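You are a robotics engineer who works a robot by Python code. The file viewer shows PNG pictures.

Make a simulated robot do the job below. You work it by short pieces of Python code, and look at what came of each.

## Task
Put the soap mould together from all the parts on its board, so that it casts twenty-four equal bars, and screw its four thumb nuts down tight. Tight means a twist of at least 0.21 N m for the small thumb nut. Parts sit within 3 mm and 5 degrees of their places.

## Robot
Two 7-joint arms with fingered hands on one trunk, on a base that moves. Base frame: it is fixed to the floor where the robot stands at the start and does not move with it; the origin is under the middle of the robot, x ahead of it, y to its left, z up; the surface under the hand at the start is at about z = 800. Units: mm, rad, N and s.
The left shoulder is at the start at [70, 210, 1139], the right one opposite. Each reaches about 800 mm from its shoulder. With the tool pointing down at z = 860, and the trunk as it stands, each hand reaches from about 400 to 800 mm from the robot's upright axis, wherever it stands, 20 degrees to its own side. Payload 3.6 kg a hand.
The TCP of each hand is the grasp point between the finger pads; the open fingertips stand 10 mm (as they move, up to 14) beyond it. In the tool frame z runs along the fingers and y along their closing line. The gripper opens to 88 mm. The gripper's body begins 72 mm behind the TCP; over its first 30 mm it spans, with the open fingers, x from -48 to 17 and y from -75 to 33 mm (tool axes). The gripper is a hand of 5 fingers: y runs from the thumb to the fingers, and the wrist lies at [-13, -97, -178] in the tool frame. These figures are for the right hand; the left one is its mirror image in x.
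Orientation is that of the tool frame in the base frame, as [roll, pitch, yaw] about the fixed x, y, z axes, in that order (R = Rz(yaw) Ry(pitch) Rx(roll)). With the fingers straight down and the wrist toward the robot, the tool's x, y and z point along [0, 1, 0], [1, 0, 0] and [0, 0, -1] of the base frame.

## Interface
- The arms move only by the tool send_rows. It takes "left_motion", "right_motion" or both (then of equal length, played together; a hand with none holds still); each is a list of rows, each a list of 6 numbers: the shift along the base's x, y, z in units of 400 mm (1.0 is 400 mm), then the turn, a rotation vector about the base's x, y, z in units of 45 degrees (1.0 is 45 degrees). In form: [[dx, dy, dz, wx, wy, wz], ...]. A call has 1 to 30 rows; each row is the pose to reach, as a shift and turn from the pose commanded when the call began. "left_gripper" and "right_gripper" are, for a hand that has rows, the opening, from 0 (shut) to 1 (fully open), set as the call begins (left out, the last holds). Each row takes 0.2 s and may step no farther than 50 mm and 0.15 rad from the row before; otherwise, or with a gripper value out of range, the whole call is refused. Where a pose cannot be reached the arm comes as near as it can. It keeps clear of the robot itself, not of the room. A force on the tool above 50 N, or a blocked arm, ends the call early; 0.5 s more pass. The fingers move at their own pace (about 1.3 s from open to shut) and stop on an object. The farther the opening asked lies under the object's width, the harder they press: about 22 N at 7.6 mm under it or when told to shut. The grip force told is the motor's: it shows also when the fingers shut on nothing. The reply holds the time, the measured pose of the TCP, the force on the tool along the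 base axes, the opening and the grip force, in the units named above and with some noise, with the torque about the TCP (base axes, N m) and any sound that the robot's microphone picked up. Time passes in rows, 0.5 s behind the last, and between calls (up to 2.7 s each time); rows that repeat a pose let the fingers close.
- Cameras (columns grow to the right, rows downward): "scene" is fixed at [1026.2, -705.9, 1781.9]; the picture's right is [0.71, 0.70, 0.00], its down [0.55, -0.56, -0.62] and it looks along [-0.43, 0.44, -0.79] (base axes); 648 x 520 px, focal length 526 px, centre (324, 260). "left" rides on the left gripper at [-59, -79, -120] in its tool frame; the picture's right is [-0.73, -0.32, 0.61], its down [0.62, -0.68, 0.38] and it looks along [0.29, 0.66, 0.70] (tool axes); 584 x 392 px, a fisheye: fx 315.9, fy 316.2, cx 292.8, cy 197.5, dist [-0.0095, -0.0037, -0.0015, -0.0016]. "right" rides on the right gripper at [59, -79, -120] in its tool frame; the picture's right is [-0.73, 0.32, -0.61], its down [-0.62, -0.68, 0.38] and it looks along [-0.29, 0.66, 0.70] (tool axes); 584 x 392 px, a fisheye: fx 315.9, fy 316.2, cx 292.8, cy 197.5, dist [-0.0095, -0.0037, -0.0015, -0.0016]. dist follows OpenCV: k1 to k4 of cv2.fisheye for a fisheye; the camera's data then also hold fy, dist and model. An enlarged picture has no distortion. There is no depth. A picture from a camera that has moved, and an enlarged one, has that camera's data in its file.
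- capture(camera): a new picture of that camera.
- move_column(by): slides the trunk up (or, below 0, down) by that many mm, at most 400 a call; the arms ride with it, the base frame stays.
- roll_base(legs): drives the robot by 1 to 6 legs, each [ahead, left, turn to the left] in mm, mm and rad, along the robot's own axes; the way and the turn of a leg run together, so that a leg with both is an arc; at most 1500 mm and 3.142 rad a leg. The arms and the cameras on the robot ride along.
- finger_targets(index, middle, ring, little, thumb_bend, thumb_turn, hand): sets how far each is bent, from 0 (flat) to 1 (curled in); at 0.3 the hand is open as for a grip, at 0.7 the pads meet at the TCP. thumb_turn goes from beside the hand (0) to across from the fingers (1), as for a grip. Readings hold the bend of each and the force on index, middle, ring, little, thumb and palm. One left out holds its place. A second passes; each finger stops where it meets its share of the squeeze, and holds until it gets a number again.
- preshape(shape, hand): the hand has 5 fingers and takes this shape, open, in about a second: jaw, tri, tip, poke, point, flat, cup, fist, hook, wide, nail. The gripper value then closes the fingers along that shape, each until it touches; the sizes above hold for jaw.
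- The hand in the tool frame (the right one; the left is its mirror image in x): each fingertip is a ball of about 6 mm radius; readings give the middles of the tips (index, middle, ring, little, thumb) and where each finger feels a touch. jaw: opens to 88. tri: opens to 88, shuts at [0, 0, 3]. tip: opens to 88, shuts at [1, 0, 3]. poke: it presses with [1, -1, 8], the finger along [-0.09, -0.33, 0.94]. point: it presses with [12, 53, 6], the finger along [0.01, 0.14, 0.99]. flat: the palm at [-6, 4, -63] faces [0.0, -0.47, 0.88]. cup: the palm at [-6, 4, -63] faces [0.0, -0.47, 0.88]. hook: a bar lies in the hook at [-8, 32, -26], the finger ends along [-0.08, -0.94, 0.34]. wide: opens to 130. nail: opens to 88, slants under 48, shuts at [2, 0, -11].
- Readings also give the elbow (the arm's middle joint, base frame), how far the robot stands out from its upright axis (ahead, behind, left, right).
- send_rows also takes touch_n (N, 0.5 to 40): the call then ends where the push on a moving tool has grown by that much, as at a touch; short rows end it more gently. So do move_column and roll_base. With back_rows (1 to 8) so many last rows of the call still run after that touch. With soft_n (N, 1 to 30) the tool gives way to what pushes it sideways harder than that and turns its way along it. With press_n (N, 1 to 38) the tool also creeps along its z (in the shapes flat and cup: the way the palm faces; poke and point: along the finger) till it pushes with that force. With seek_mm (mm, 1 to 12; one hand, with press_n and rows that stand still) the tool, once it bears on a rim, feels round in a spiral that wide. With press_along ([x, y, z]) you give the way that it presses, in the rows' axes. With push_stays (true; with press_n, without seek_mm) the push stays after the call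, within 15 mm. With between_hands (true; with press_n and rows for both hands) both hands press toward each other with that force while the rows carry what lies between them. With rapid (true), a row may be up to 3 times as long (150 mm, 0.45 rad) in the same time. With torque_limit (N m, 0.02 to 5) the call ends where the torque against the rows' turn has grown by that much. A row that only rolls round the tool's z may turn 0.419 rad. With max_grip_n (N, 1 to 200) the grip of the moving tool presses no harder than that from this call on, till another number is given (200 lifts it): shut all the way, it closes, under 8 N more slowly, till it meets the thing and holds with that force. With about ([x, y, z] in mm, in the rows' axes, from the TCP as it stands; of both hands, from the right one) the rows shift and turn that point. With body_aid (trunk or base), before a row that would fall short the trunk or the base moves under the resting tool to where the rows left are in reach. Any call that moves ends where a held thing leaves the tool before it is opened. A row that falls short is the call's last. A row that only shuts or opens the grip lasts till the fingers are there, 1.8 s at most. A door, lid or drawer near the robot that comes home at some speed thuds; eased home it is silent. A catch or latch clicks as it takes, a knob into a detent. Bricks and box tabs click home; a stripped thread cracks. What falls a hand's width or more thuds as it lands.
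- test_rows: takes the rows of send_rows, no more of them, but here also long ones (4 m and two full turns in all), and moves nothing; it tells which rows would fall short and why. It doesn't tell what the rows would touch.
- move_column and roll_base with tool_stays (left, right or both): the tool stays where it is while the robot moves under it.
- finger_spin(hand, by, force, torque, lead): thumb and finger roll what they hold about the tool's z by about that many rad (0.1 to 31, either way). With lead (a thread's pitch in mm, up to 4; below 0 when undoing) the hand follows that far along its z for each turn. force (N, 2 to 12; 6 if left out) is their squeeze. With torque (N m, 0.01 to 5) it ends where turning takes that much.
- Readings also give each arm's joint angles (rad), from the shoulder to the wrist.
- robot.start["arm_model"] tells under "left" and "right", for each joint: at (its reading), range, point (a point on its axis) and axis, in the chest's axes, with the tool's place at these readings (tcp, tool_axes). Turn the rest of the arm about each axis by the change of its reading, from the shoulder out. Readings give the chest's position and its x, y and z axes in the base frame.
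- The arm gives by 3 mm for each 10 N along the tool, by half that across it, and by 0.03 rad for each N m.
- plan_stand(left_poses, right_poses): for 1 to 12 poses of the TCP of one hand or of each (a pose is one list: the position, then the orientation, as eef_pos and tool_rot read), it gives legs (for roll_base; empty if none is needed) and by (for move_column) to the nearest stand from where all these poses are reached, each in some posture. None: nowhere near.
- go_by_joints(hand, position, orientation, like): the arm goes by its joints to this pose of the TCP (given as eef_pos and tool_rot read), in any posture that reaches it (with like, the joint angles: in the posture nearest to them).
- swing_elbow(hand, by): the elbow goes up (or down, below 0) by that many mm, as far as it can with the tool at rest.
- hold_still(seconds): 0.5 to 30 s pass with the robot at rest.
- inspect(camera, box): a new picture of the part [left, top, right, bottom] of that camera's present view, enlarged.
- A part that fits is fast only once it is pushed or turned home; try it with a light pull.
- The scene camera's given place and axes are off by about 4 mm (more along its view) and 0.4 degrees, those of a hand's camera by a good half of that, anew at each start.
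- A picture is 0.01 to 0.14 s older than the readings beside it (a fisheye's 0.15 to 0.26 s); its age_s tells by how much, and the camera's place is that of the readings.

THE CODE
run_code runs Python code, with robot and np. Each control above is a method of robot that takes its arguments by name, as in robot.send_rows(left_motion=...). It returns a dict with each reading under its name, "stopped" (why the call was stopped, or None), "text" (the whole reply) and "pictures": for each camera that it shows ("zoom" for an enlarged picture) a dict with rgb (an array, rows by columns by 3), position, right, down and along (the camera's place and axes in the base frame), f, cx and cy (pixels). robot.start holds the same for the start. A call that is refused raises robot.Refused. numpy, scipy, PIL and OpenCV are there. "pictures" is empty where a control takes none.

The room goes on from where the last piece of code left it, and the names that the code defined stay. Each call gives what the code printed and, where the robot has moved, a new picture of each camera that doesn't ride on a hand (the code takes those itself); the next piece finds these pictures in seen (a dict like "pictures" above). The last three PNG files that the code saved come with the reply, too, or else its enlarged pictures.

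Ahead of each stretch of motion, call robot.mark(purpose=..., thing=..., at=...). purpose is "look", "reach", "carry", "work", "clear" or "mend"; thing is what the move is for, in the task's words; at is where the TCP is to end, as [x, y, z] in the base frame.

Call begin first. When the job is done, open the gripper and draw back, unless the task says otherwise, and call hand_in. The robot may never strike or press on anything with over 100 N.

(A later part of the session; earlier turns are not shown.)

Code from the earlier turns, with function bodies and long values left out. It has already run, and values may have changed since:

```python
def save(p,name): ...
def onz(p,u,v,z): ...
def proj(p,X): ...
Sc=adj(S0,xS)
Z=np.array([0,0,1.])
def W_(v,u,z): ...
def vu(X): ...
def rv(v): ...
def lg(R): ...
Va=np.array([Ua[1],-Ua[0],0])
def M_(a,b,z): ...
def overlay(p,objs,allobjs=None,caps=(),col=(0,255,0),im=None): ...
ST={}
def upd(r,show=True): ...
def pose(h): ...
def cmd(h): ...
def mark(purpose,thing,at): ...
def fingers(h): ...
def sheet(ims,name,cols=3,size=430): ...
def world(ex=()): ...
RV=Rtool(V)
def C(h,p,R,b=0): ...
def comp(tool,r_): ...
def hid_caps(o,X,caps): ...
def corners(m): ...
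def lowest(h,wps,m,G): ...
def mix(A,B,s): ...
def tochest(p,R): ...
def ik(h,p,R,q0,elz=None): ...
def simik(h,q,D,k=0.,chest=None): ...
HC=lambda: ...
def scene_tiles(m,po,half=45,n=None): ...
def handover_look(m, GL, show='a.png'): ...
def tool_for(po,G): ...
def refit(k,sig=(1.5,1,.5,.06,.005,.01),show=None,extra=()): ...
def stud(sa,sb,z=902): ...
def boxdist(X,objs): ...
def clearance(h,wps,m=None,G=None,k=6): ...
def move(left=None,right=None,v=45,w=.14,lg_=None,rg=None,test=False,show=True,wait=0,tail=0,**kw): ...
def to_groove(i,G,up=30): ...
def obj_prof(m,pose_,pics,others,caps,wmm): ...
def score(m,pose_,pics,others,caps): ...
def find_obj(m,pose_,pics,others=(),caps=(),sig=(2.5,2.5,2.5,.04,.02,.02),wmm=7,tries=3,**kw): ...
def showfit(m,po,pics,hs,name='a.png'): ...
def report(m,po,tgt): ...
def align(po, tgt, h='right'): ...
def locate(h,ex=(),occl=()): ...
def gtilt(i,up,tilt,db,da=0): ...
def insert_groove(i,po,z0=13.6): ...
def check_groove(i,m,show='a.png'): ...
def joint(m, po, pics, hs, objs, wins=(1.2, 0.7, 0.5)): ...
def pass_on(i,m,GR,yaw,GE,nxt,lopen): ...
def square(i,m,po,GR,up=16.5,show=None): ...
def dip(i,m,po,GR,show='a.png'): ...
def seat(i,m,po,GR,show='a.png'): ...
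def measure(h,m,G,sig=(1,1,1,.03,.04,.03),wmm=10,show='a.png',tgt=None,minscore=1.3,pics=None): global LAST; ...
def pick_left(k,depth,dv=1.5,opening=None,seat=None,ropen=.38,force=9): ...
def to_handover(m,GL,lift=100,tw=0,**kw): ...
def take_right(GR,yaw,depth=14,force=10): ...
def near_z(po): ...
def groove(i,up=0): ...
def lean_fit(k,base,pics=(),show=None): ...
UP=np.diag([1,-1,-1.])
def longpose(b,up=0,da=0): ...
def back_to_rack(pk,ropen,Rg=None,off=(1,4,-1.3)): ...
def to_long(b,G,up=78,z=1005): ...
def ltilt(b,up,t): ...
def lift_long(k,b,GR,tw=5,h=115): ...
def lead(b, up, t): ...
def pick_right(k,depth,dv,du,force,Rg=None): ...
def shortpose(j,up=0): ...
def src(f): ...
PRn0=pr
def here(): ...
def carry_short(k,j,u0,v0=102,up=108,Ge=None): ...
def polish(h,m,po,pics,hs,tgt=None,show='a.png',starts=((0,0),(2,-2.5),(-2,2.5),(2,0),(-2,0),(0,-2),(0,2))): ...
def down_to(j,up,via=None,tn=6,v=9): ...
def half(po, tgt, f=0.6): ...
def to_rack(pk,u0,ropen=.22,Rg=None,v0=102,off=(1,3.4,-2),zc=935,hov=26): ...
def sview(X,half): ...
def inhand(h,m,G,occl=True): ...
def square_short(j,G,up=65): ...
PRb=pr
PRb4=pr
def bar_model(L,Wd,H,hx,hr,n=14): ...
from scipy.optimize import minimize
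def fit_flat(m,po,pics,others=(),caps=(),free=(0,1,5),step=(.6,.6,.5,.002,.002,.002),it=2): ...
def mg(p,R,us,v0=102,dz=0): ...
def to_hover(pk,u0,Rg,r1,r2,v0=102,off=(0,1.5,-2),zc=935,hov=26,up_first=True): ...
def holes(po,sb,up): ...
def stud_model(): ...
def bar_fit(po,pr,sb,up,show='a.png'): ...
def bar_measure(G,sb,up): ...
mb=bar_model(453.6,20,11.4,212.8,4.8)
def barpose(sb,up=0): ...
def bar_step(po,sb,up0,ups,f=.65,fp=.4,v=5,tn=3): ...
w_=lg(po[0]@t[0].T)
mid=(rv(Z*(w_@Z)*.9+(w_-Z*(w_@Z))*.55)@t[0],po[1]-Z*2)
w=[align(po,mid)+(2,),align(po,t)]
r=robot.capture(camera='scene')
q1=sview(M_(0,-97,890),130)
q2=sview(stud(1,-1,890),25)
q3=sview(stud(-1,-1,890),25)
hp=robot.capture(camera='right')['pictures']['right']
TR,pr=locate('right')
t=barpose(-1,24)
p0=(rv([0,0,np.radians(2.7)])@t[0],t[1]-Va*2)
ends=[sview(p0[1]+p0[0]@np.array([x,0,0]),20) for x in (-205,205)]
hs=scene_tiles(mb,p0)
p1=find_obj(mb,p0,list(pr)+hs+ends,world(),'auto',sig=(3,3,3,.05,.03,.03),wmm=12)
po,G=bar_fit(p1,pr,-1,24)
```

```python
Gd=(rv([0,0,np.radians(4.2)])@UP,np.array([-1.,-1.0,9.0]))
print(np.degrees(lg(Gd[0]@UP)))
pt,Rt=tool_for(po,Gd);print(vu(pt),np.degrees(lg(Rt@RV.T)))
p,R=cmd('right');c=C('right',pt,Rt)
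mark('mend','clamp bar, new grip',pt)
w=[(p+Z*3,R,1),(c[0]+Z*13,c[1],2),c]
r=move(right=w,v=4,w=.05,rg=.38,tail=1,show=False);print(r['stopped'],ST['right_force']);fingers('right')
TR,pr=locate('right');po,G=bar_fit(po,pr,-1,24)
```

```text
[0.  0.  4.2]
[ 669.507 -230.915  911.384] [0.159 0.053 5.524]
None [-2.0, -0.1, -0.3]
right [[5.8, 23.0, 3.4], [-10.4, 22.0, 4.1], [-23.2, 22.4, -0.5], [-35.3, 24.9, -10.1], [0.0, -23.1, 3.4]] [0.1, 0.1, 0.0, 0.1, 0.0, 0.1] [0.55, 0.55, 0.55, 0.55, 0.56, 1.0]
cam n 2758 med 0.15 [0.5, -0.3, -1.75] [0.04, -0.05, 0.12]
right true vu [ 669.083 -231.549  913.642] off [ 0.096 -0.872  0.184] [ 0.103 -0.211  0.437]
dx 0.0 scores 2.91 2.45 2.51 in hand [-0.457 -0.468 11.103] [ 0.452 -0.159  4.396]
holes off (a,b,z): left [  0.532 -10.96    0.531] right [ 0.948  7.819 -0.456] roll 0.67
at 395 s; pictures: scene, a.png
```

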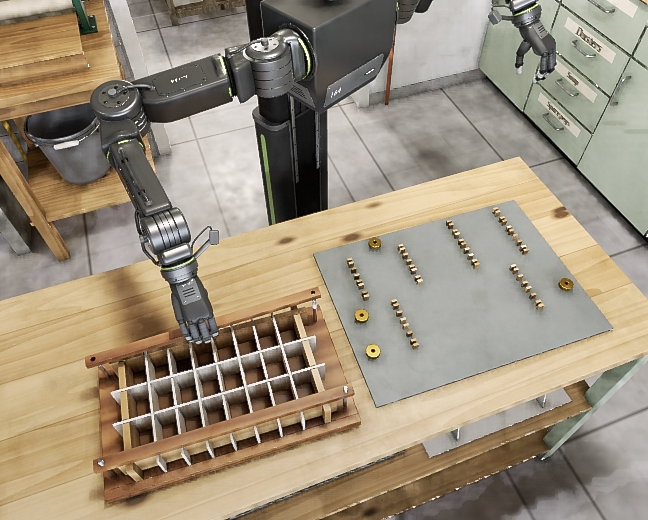

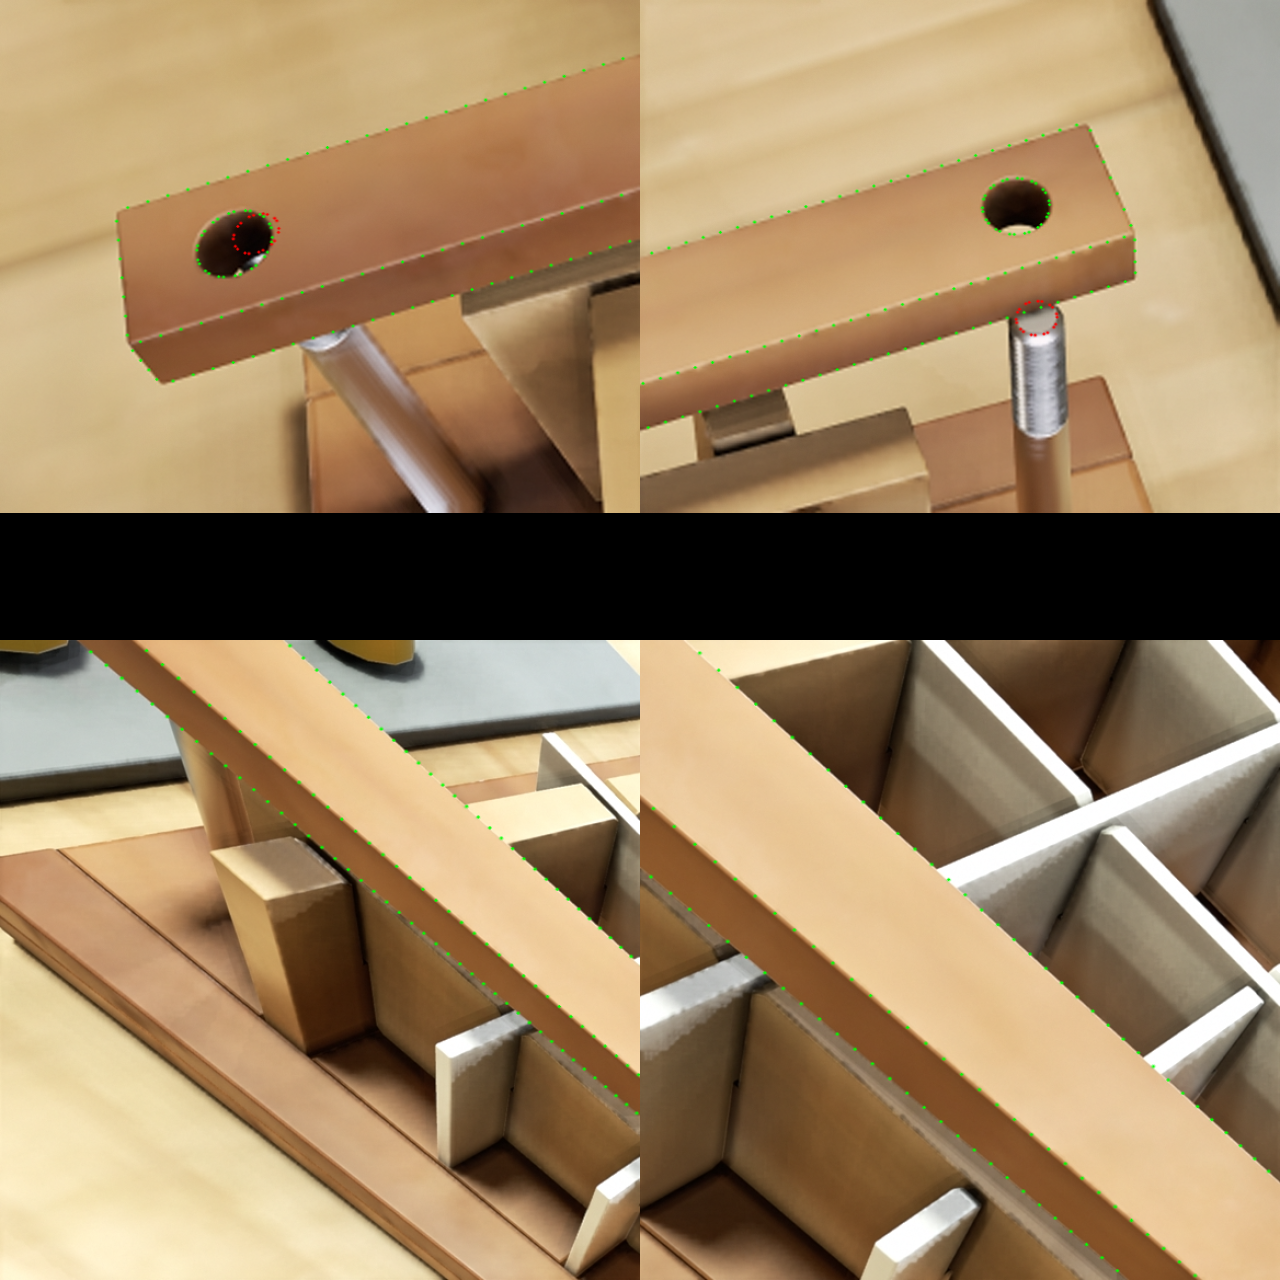

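```python
p,R=cmd('right');r=move(right=[(p-Z*2.2+Va*.4,R)],v=5,show=False);print(vu(pose('right')[0]))
r=upd(robot.send_rows(right_motion=[[0]*6]*3,right_gripper=.16,max_grip_n=10));fingers('right')
po,G,pr=bar_measure((G[0],np.array([-.5,0,9])),-1,24)
```

```text
[ 668.818 -230.339  912.   ]
t 397.5 stop None
 l vu [ 332.937  624.14  1060.4  ] F [0.4, -0.1, 0.0] T [0.03, 0.01, 0.01] w 33.0 g 0.1
 r vu [ 668.818 -230.339  911.6  ] F [-0.2, 0.3, -0.7] T [0.02, -0.02, -0.03] w 17.5 g 10.1
right [[3.6, 14.7, 2.8], [-10.0, 13.2, 3.2], [-24.5, 10.4, -0.4], [-34.8, 11.7, -10.1], [0.4, -14.1, 2.0]] [4.5, 2.2, 1.3, 0.0, 8.0, 0.1] [0.62, 0.63, 0.65, 0.66, 0.63, 1.0]
cam n 2608 med 0.15 [-0.19, 1.42, -2.95] [-0.08, -0.05, 0.22]
scores [2.59, 2.59] fit n 1203 med 0.04 d [0.0, 0.0, -0.0] [0.0, 0.0, 0.0]
joint [-0.17   0.395  0.005] [-0.07   0.021 -0.129] score 2.28 3.09 | tool vu [ 669.168 -230.525  909.434] off [ 0.278  0.191 -1.825] | in hand [-1.233  0.776  6.809] [ 1.559 -0.109  9.197]
dx 0.0 scores 3.09 2.27 2.44 in hand [-1.196  0.798  6.82 ] [ 1.538 -0.118  9.199]
holes off (a,b,z): left [ 0.978  8.398 -0.072] right [ 1.32  -8.655  0.289] roll 1.64
at 398 s; pictures: scene, a.png
```

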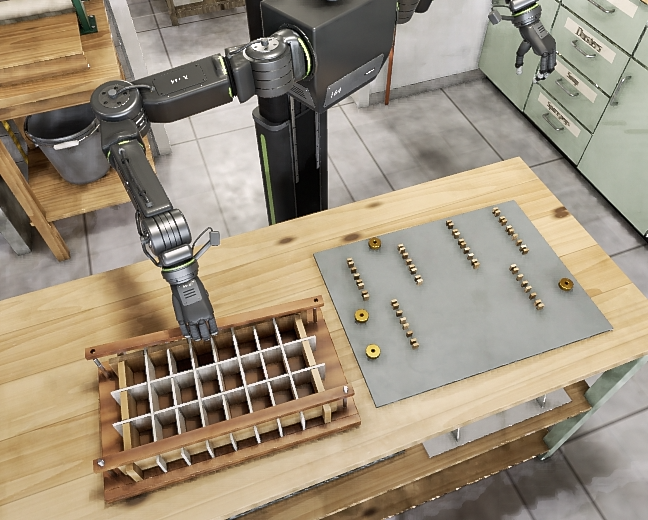

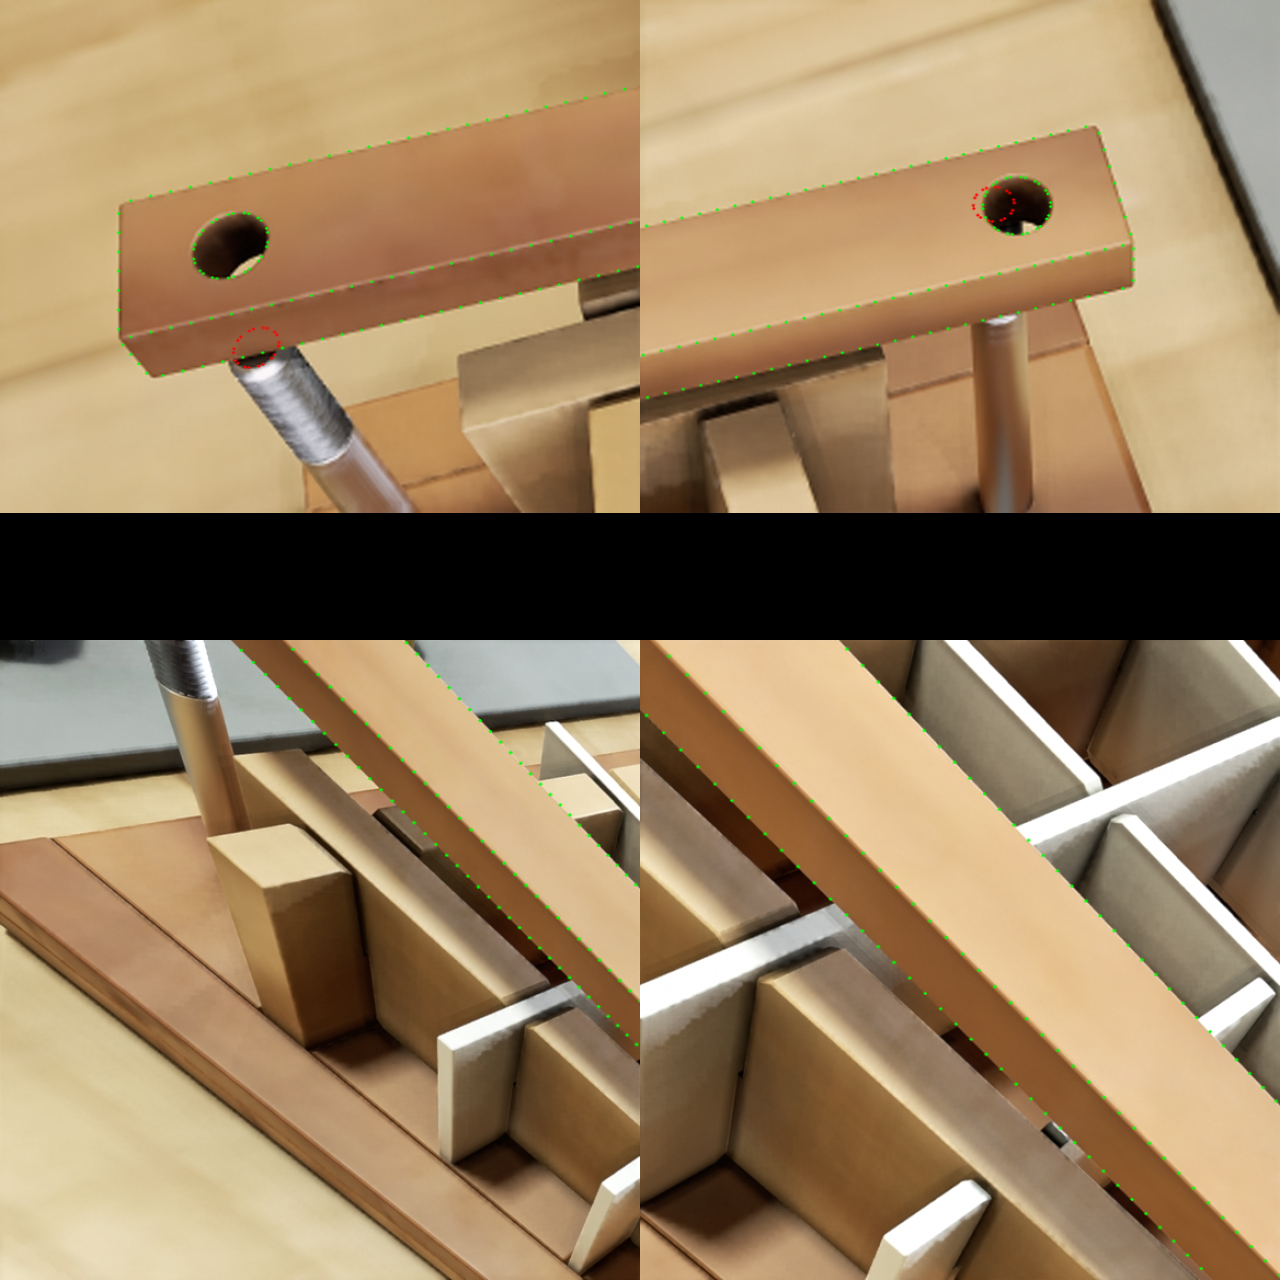

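```python
mark('carry','clamp bar onto its studs',tool_for(barpose(-1),G)[0])
p,R=cmd('right')
w=[(p+Z*5,R,1.5),align(po,barpose(-1,29.5))]
r=move(right=w,v=4,w=.015,tail=2,show=False);print(r['stopped'],ST['right_force'],ST['right_finger_force']);fingers('right')
po,G,pr=bar_measure(G,-1,29.5)
```

```text
None [-0.1, -0.1, -1.6] 9.2
right [[4.8, 15.2, 2.9], [-7.9, 13.2, 3.6], [-23.6, 12.4, -0.4], [-34.8, 11.7, -10.1], [-0.3, -14.4, 1.9]] [4.0, 2.3, 2.3, 0.0, 8.6, 0.0] [0.63, 0.63, 0.65, 0.66, 0.63, 1.0]
cam n 2849 med 0.15 [-1.2, -0.25, -3.47] [-0.03, -0.08, 0.18]
scores [2.79, 2.79] fit n 1181 med 0.04 d [0.0, 0.0, 0.0] [0.0, 0.0, 0.0]
joint [-0.013  0.027 -0.005] [-0.008  0.    -0.006] score 2.62 3.05 | tool vu [ 670.133 -233.141  914.197] off [ 0.017  0.905 -2.003] | in hand [-1.22   0.095  6.671] [ 1.247 -0.223  7.085]
dx 0.0 scores 3.06 2.61 2.69 in hand [-1.182  0.132  6.695] [ 1.183 -0.235  7.088]
holes off (a,b,z): left [-1.644 -7.356 -1.101] right [-1.355  8.266  0.117] roll -0.28
at 400 s; pictures: scene, a.png
```

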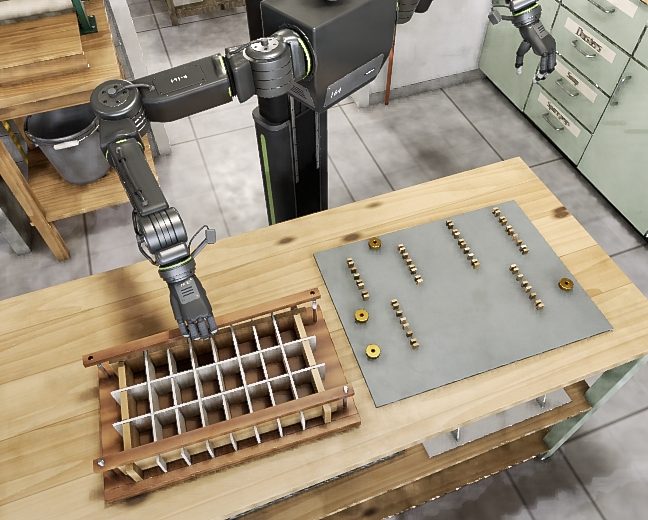

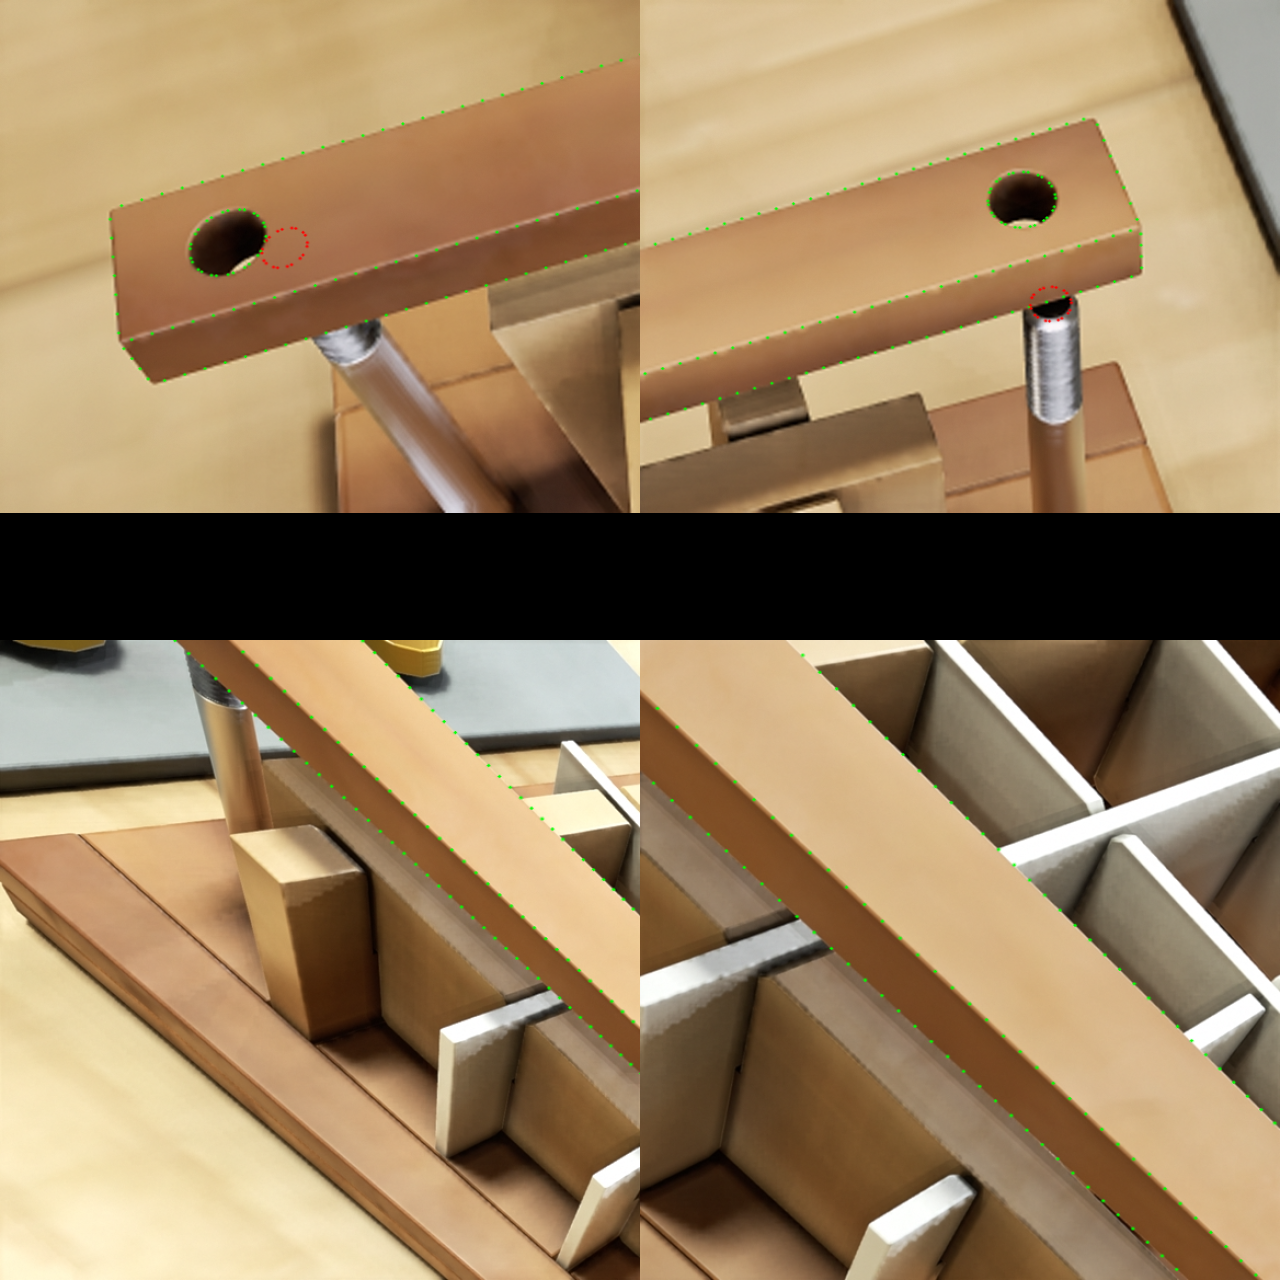

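```python
r=bar_step(po,-1,29.5,[29],f=.95,fp=.5,v=3)
po,G,pr=bar_measure(G,-1,29)
```

```text
None [-0.3, -0.5, -1.2] [-0.02, 0.0, -0.01]
right [[4.8, 15.2, 2.9], [-9.7, 14.3, 2.8], [-22.7, 10.7, 0.5], [-34.8, 11.7, -10.1], [-0.3, -14.7, 2.7]] [2.4, 1.1, 1.9, 0.0, 5.6, 0.0] [0.62, 0.63, 0.65, 0.66, 0.63, 1.0]
cam n 2836 med 0.14 [0.28, -0.46, -3.37] [-0.08, -0.11, 0.23]
scores [2.79, 2.79] fit n 1197 med 0.04 d [-0.0, -0.0, -0.0] [0.0, 0.0, -0.0]
joint [-0.058  0.055 -0.037] [-0.016  0.004 -0.025] score 2.61 3.06 | tool vu [ 669.425 -231.374  914.998] off [-0.157  1.36  -1.196] | in hand [-1.845  0.118  7.269] [ 0.774 -1.337  7.075]
dx 0.0 scores 3.06 2.60 2.72 in hand [-1.795  0.154  7.291] [ 0.708 -1.348  7.076]
holes off (a,b,z): left [-0.43  -0.705 -4.598] right [-0.32   0.238  5.027] roll -0.68
at 401 s; pictures: scene, a.png
```

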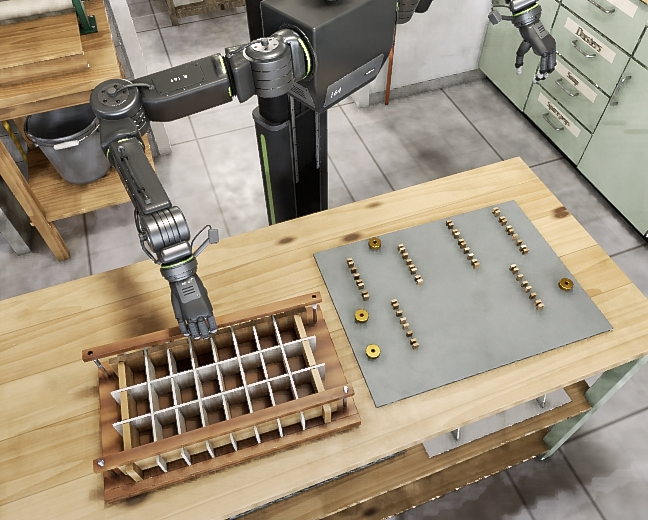

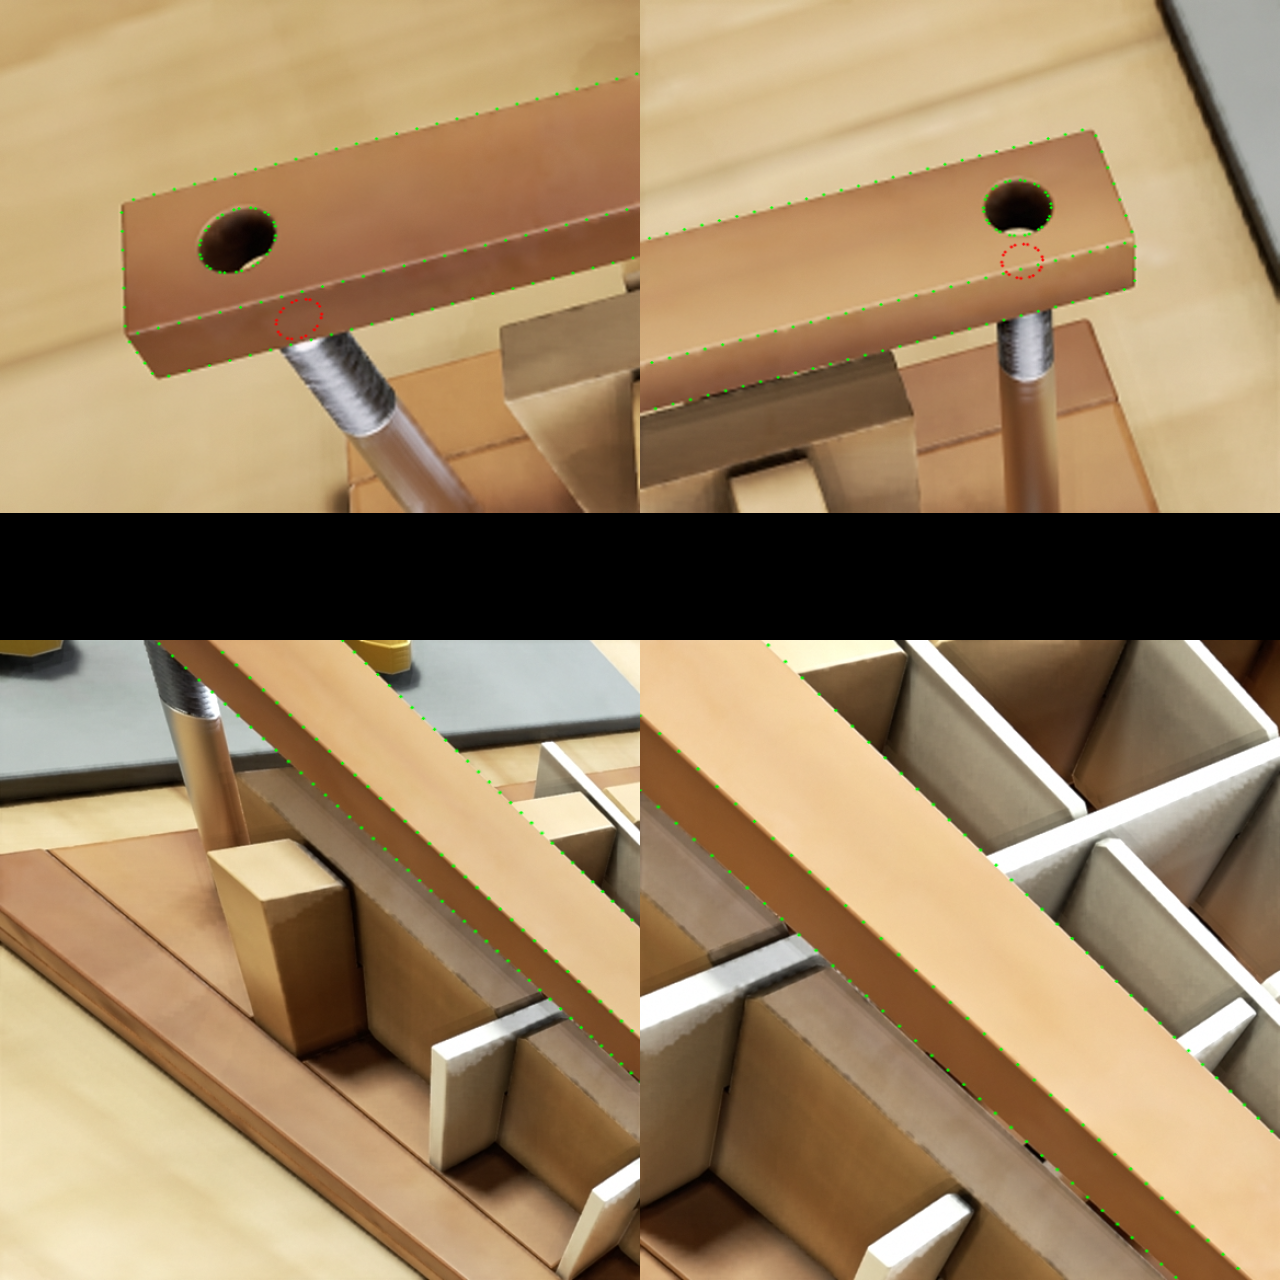

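```python
r=bar_step(po,-1,29,[14],f=.3,fp=.3,v=3.5)
po,G,pr=bar_measure(G,-1,14)
```

```text
None [-0.3, -0.4, -0.3] [0.02, -0.01, 0.0]
right [[4.8, 15.2, 2.9], [-9.7, 14.3, 2.8], [-23.3, 12.4, -0.7], [-34.8, 11.7, -10.1], [-0.3, -14.7, 2.7]] [2.3, 0.9, 1.6, 0.0, 4.9, 0.1] [0.62, 0.63, 0.65, 0.66, 0.63, 1.0]
cam n 2447 med 0.14 [-0.83, -0.19, -2.35] [0.08, -0.14, 0.09]
scores [2.6, 2.6] fit n 1219 med 0.03 d [0.0, 0.0, 0.0] [0.0, 0.0, 0.0]
joint [-0.081  0.05  -0.024] [-0.025  0.005 -0.044] score 2.44 2.84 | tool vu [ 669.345 -230.507  900.633] off [-0.404 -0.487 -1.067] | in hand [-1.768  0.473  7.567] [ 0.321 -0.594  7.072]
dx 0.0 scores 2.86 2.43 2.51 in hand [-1.714  0.486  7.585] [ 0.312 -0.592  7.073]
holes off (a,b,z): left [ 0.705 -0.747  1.248] right [ 0.71   0.653 -0.172] roll -0.70
at 403 s; pictures: scene, a.png
```

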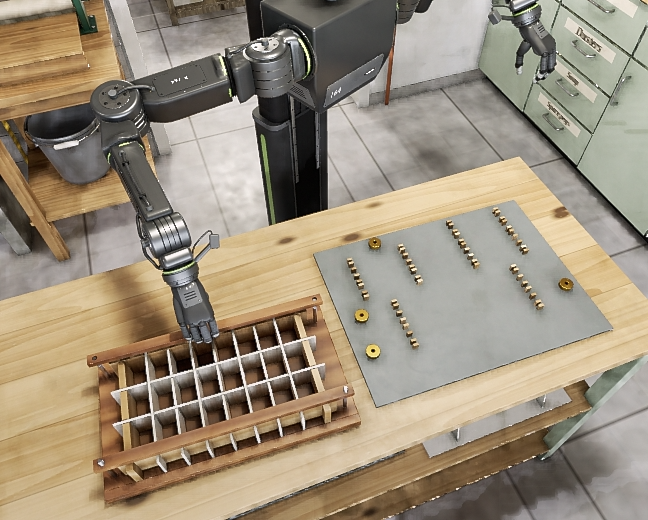

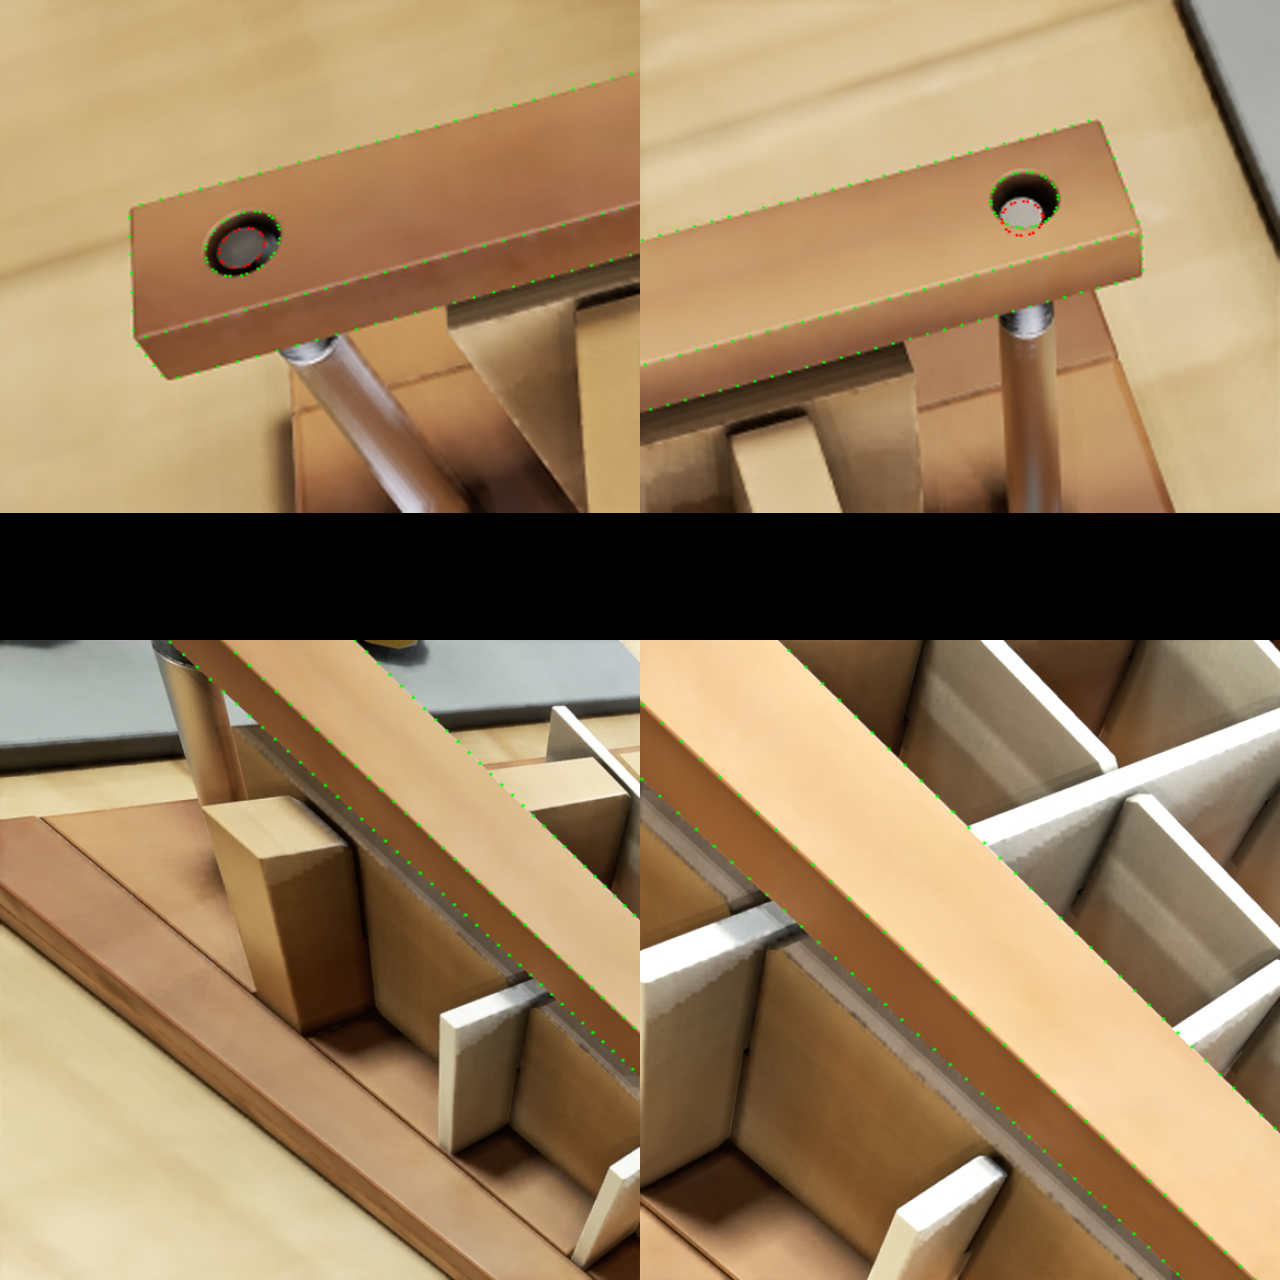

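```python
r=bar_step(po,-1,14,[.5],f=.4,fp=.2,v=4,tn=3)
po,G,pr=bar_measure(G,-1,0)
```

```text
stopped in row 6 (right hand): the force on the tool changed by as much as was asked; the commanded pose now lies on the row's line, as far along as the tool got [-0.2, -0.4, -0.3] [-0.03, 0.02, 0.0]
right [[4.8, 15.2, 2.9], [-9.7, 14.3, 2.8], [-23.3, 12.4, -0.7], [-34.8, 11.7, -10.1], [-0.1, -14.2, 3.2]] [2.4, 0.9, 1.5, 0.0, 5.6, 0.1] [0.62, 0.62, 0.65, 0.66, 0.63, 1.0]
cam n 2107 med 0.11 [-0.17, 0.13, -3.54] [-0.13, -0.0, 0.07]
scores [2.38, 2.38] fit n 1085 med 0.05 d [0.0, -0.0, 0.0] [0.0, 0.01, 0.0]
joint [-0.093  0.026 -0.055] [-0.024 -0.002 -0.041] score 2.05 2.87 | tool vu [ 669.549 -230.523  888.432] off [-0.43   0.406 -3.668] | in hand [-1.845  0.095  7.018] [ 0.783 -1.17   7.321]
dx 0.0 scores 2.87 2.05 2.00 in hand [-1.782  0.123  7.041] [ 0.777 -1.17   7.319]
holes off (a,b,z): left [0.552 0.491 0.983] right [ 0.571 -0.933  4.768] roll -0.17
at 405 s; pictures: scene, a.png
```

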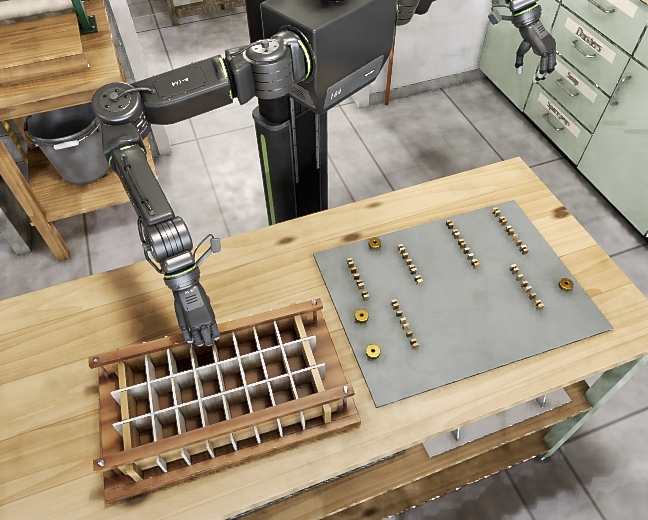

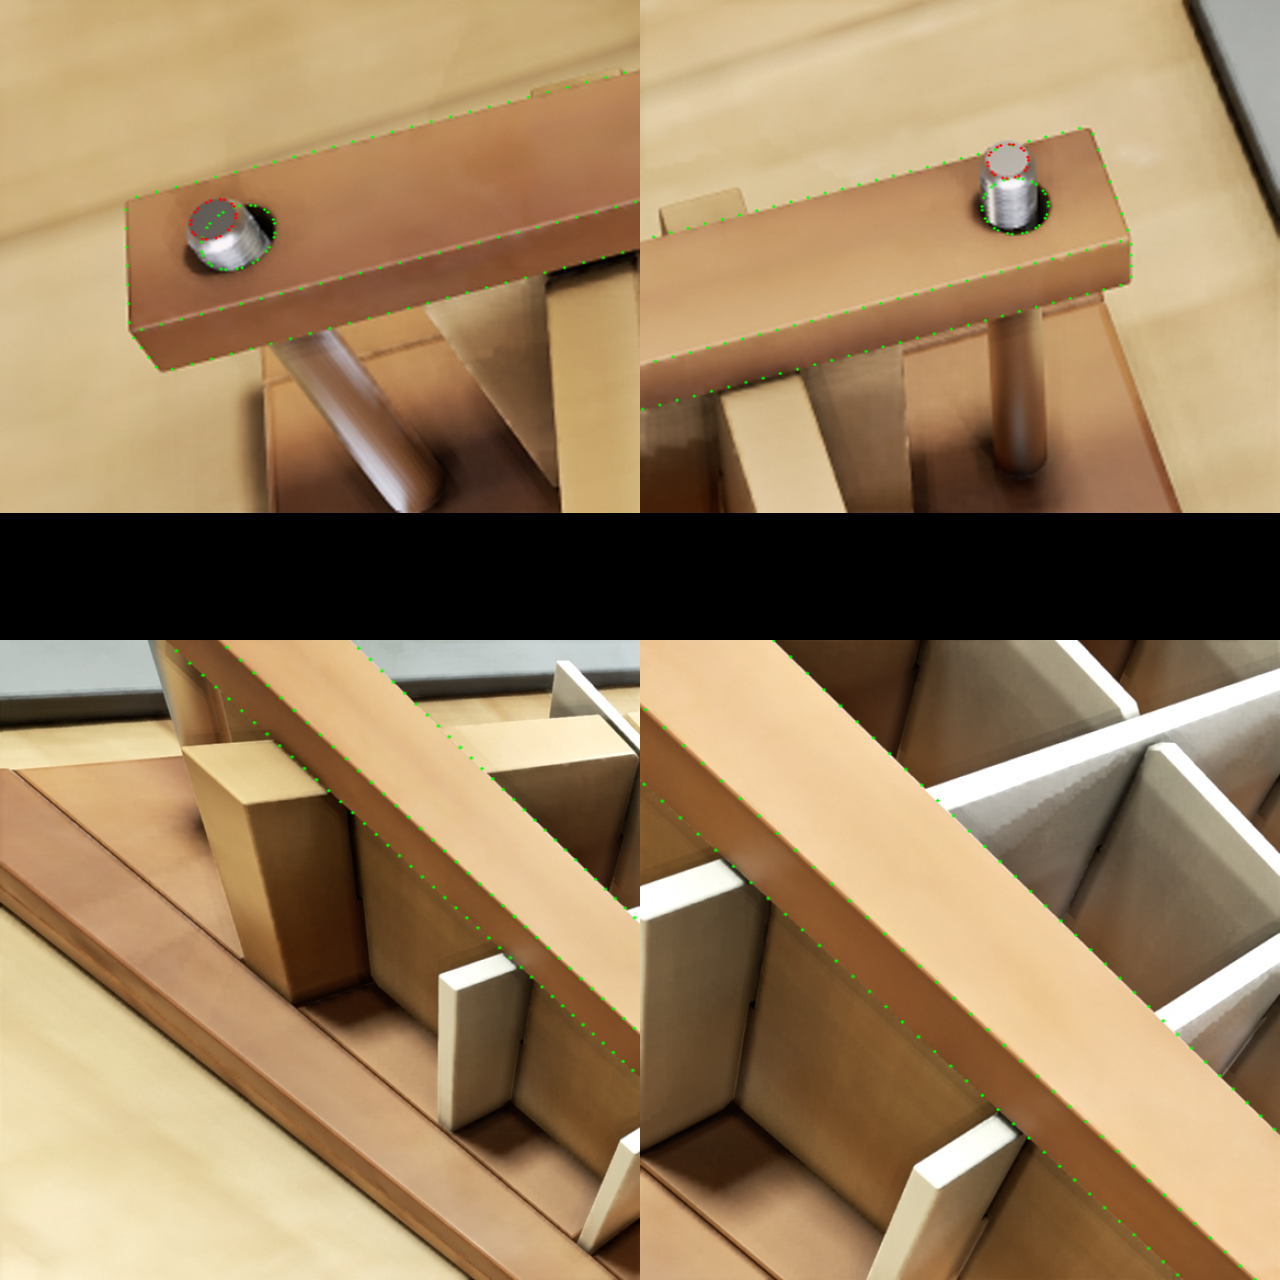

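```python
def nut_model(Rn,H,hr):
    E=[];A=np.radians(15+30*np.arange(13));c,s=np.cos(A),np.sin(A)
    for i in range(12):
        for z in (0,H): E.append([[Rn*c[i],Rn*s[i],z],[Rn*c[i+1],Rn*s[i+1],z]])
        E.append([[hr*c[i],hr*s[i],H],[hr*c[i+1],hr*s[i+1],H]])
        E.append([[Rn*c[i],Rn*s[i],0],[Rn*c[i],Rn*s[i],H]])
    B=[]
    for a_ in np.radians([15,30,45,60,75]):
        r_=Rn*(1 if round(np.degrees(a_))%30==15 else np.cos(np.radians(15)));B.append([[-r_*np.cos(a_),-r_*np.sin(a_),0],[r_*np.cos(a_),r_*np.sin(a_),H]])
    return dict(E=np.array(E,float),B=np.array(B,float),L=2*Rn,H=H,T=2*Rn)
N0={'n0':W_(512.3,180.9,806),'n1':W_(691.4,78.8,806),'n2':W_(778.1,70.3,806),'n3':np.r_[onz(Sc,2920,619,820.8)[:2],806]}
mn=nut_model(16,14,4.3);NP={};NQ={}
for k,X in N0.items():
    q=sview(X+Z*10,13);NQ[k]=[q]
    ang=max((score(mn,(rv([0,0,np.radians(a_)]),X),[q],(),()),a_) for a_ in range(0,30,3))[1]
    NP[k],s=fit_flat(mn,(rv([0,0,np.radians(ang)]),X),[q],step=(.6,.6,.5,.02,.02,.04));print(k,vu(NP[k][1]),np.degrees(lg(NP[k][0]))[2],s)
def near(pics,X,n=1): return sorted([q for q in pics if (X-q['position'])@q['along']>20],key=lambda q:np.abs(proj(q,X[None])[0]-292).max())[:n]
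NQ['n0']+=near(PRn0,N0['n0']);NQ['n3']+=near(PRb4,N0['n3'])
sheet([overlay(q,[(mn,NP[k])]) for k in NP for q in NQ[k]],'a.png',3,520)
```

```text
n0 [512.088 180.597 806.   ] 1.7996652326918525 1.4785429239273071
n1 [691.2    78.138 806.   ] 7.099823284916113 1.3829083442687988
n2 [778.085  69.91  806.   ] 2.3653998264895564 1.4142706394195557
n3 [760.699 540.194 806.   ] 27.001768512403803 1.4533684253692627
at 405 s; pictures: a.png
```

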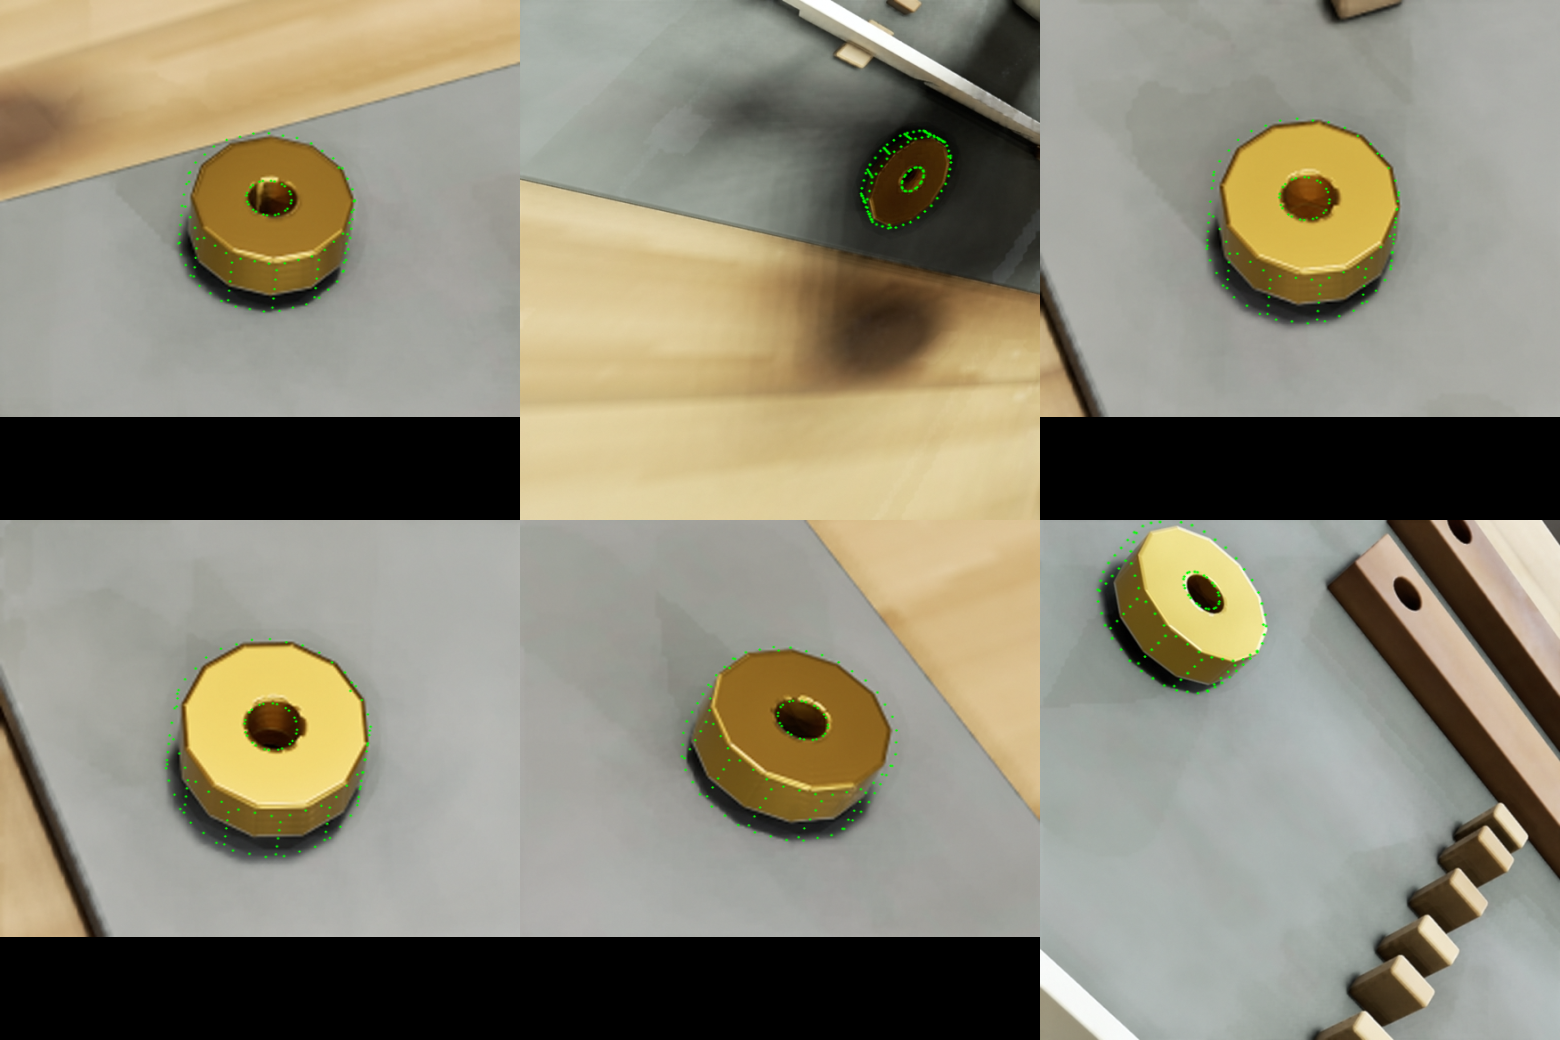

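```python
NQ['n3']=NQ['n3'][:1]+near(PRb4,N0['n3'])+near(PRb,N0['n3'])
def f(y,k):
    m_=nut_model(15+y[0]*.5,11+y[1],4.3);po_=(rv([0,0,y[5]*.05])@NP[k][0],NP[k][1]+np.array([y[2]*.7,y[3]*.7,3+y[4]-y[1]]))
    return m_,po_
res={}
for k in ('n3','n0'):
    y=np.zeros(6)
    for _ in range(3):
        r=minimize(lambda y:-sum(score(*f(y,k),[q],(),()) for q in NQ[k][:2]),y,method='Nelder-Mead',options=dict(initial_simplex=np.vstack([y,y+np.eye(6)]),xatol=.02,fatol=1e-3,maxfev=500));y=r.x
    m_,po_=f(y,k);res[k]=(m_,po_);print(k,'R',m_['L']/2,'H',m_['H'],'foot',vu(po_[1]),'top',po_[1][2]+m_['H'],-r.fun)
sheet([overlay(q,[res[k]]) for k in res for q in NQ[k]],'a.png',3,520)
```

```text
n3 R 15.056543929144771 H 10.05014005692686 foot [760.501 539.4   810.367] top 820.4172098943758 5.003561973571777
n0 R 15.163307746837775 H 9.94038919349501 foot [512.393 180.988 810.162] top 820.1020239081363 3.0248990058898926
at 405 s; pictures: a.png
```

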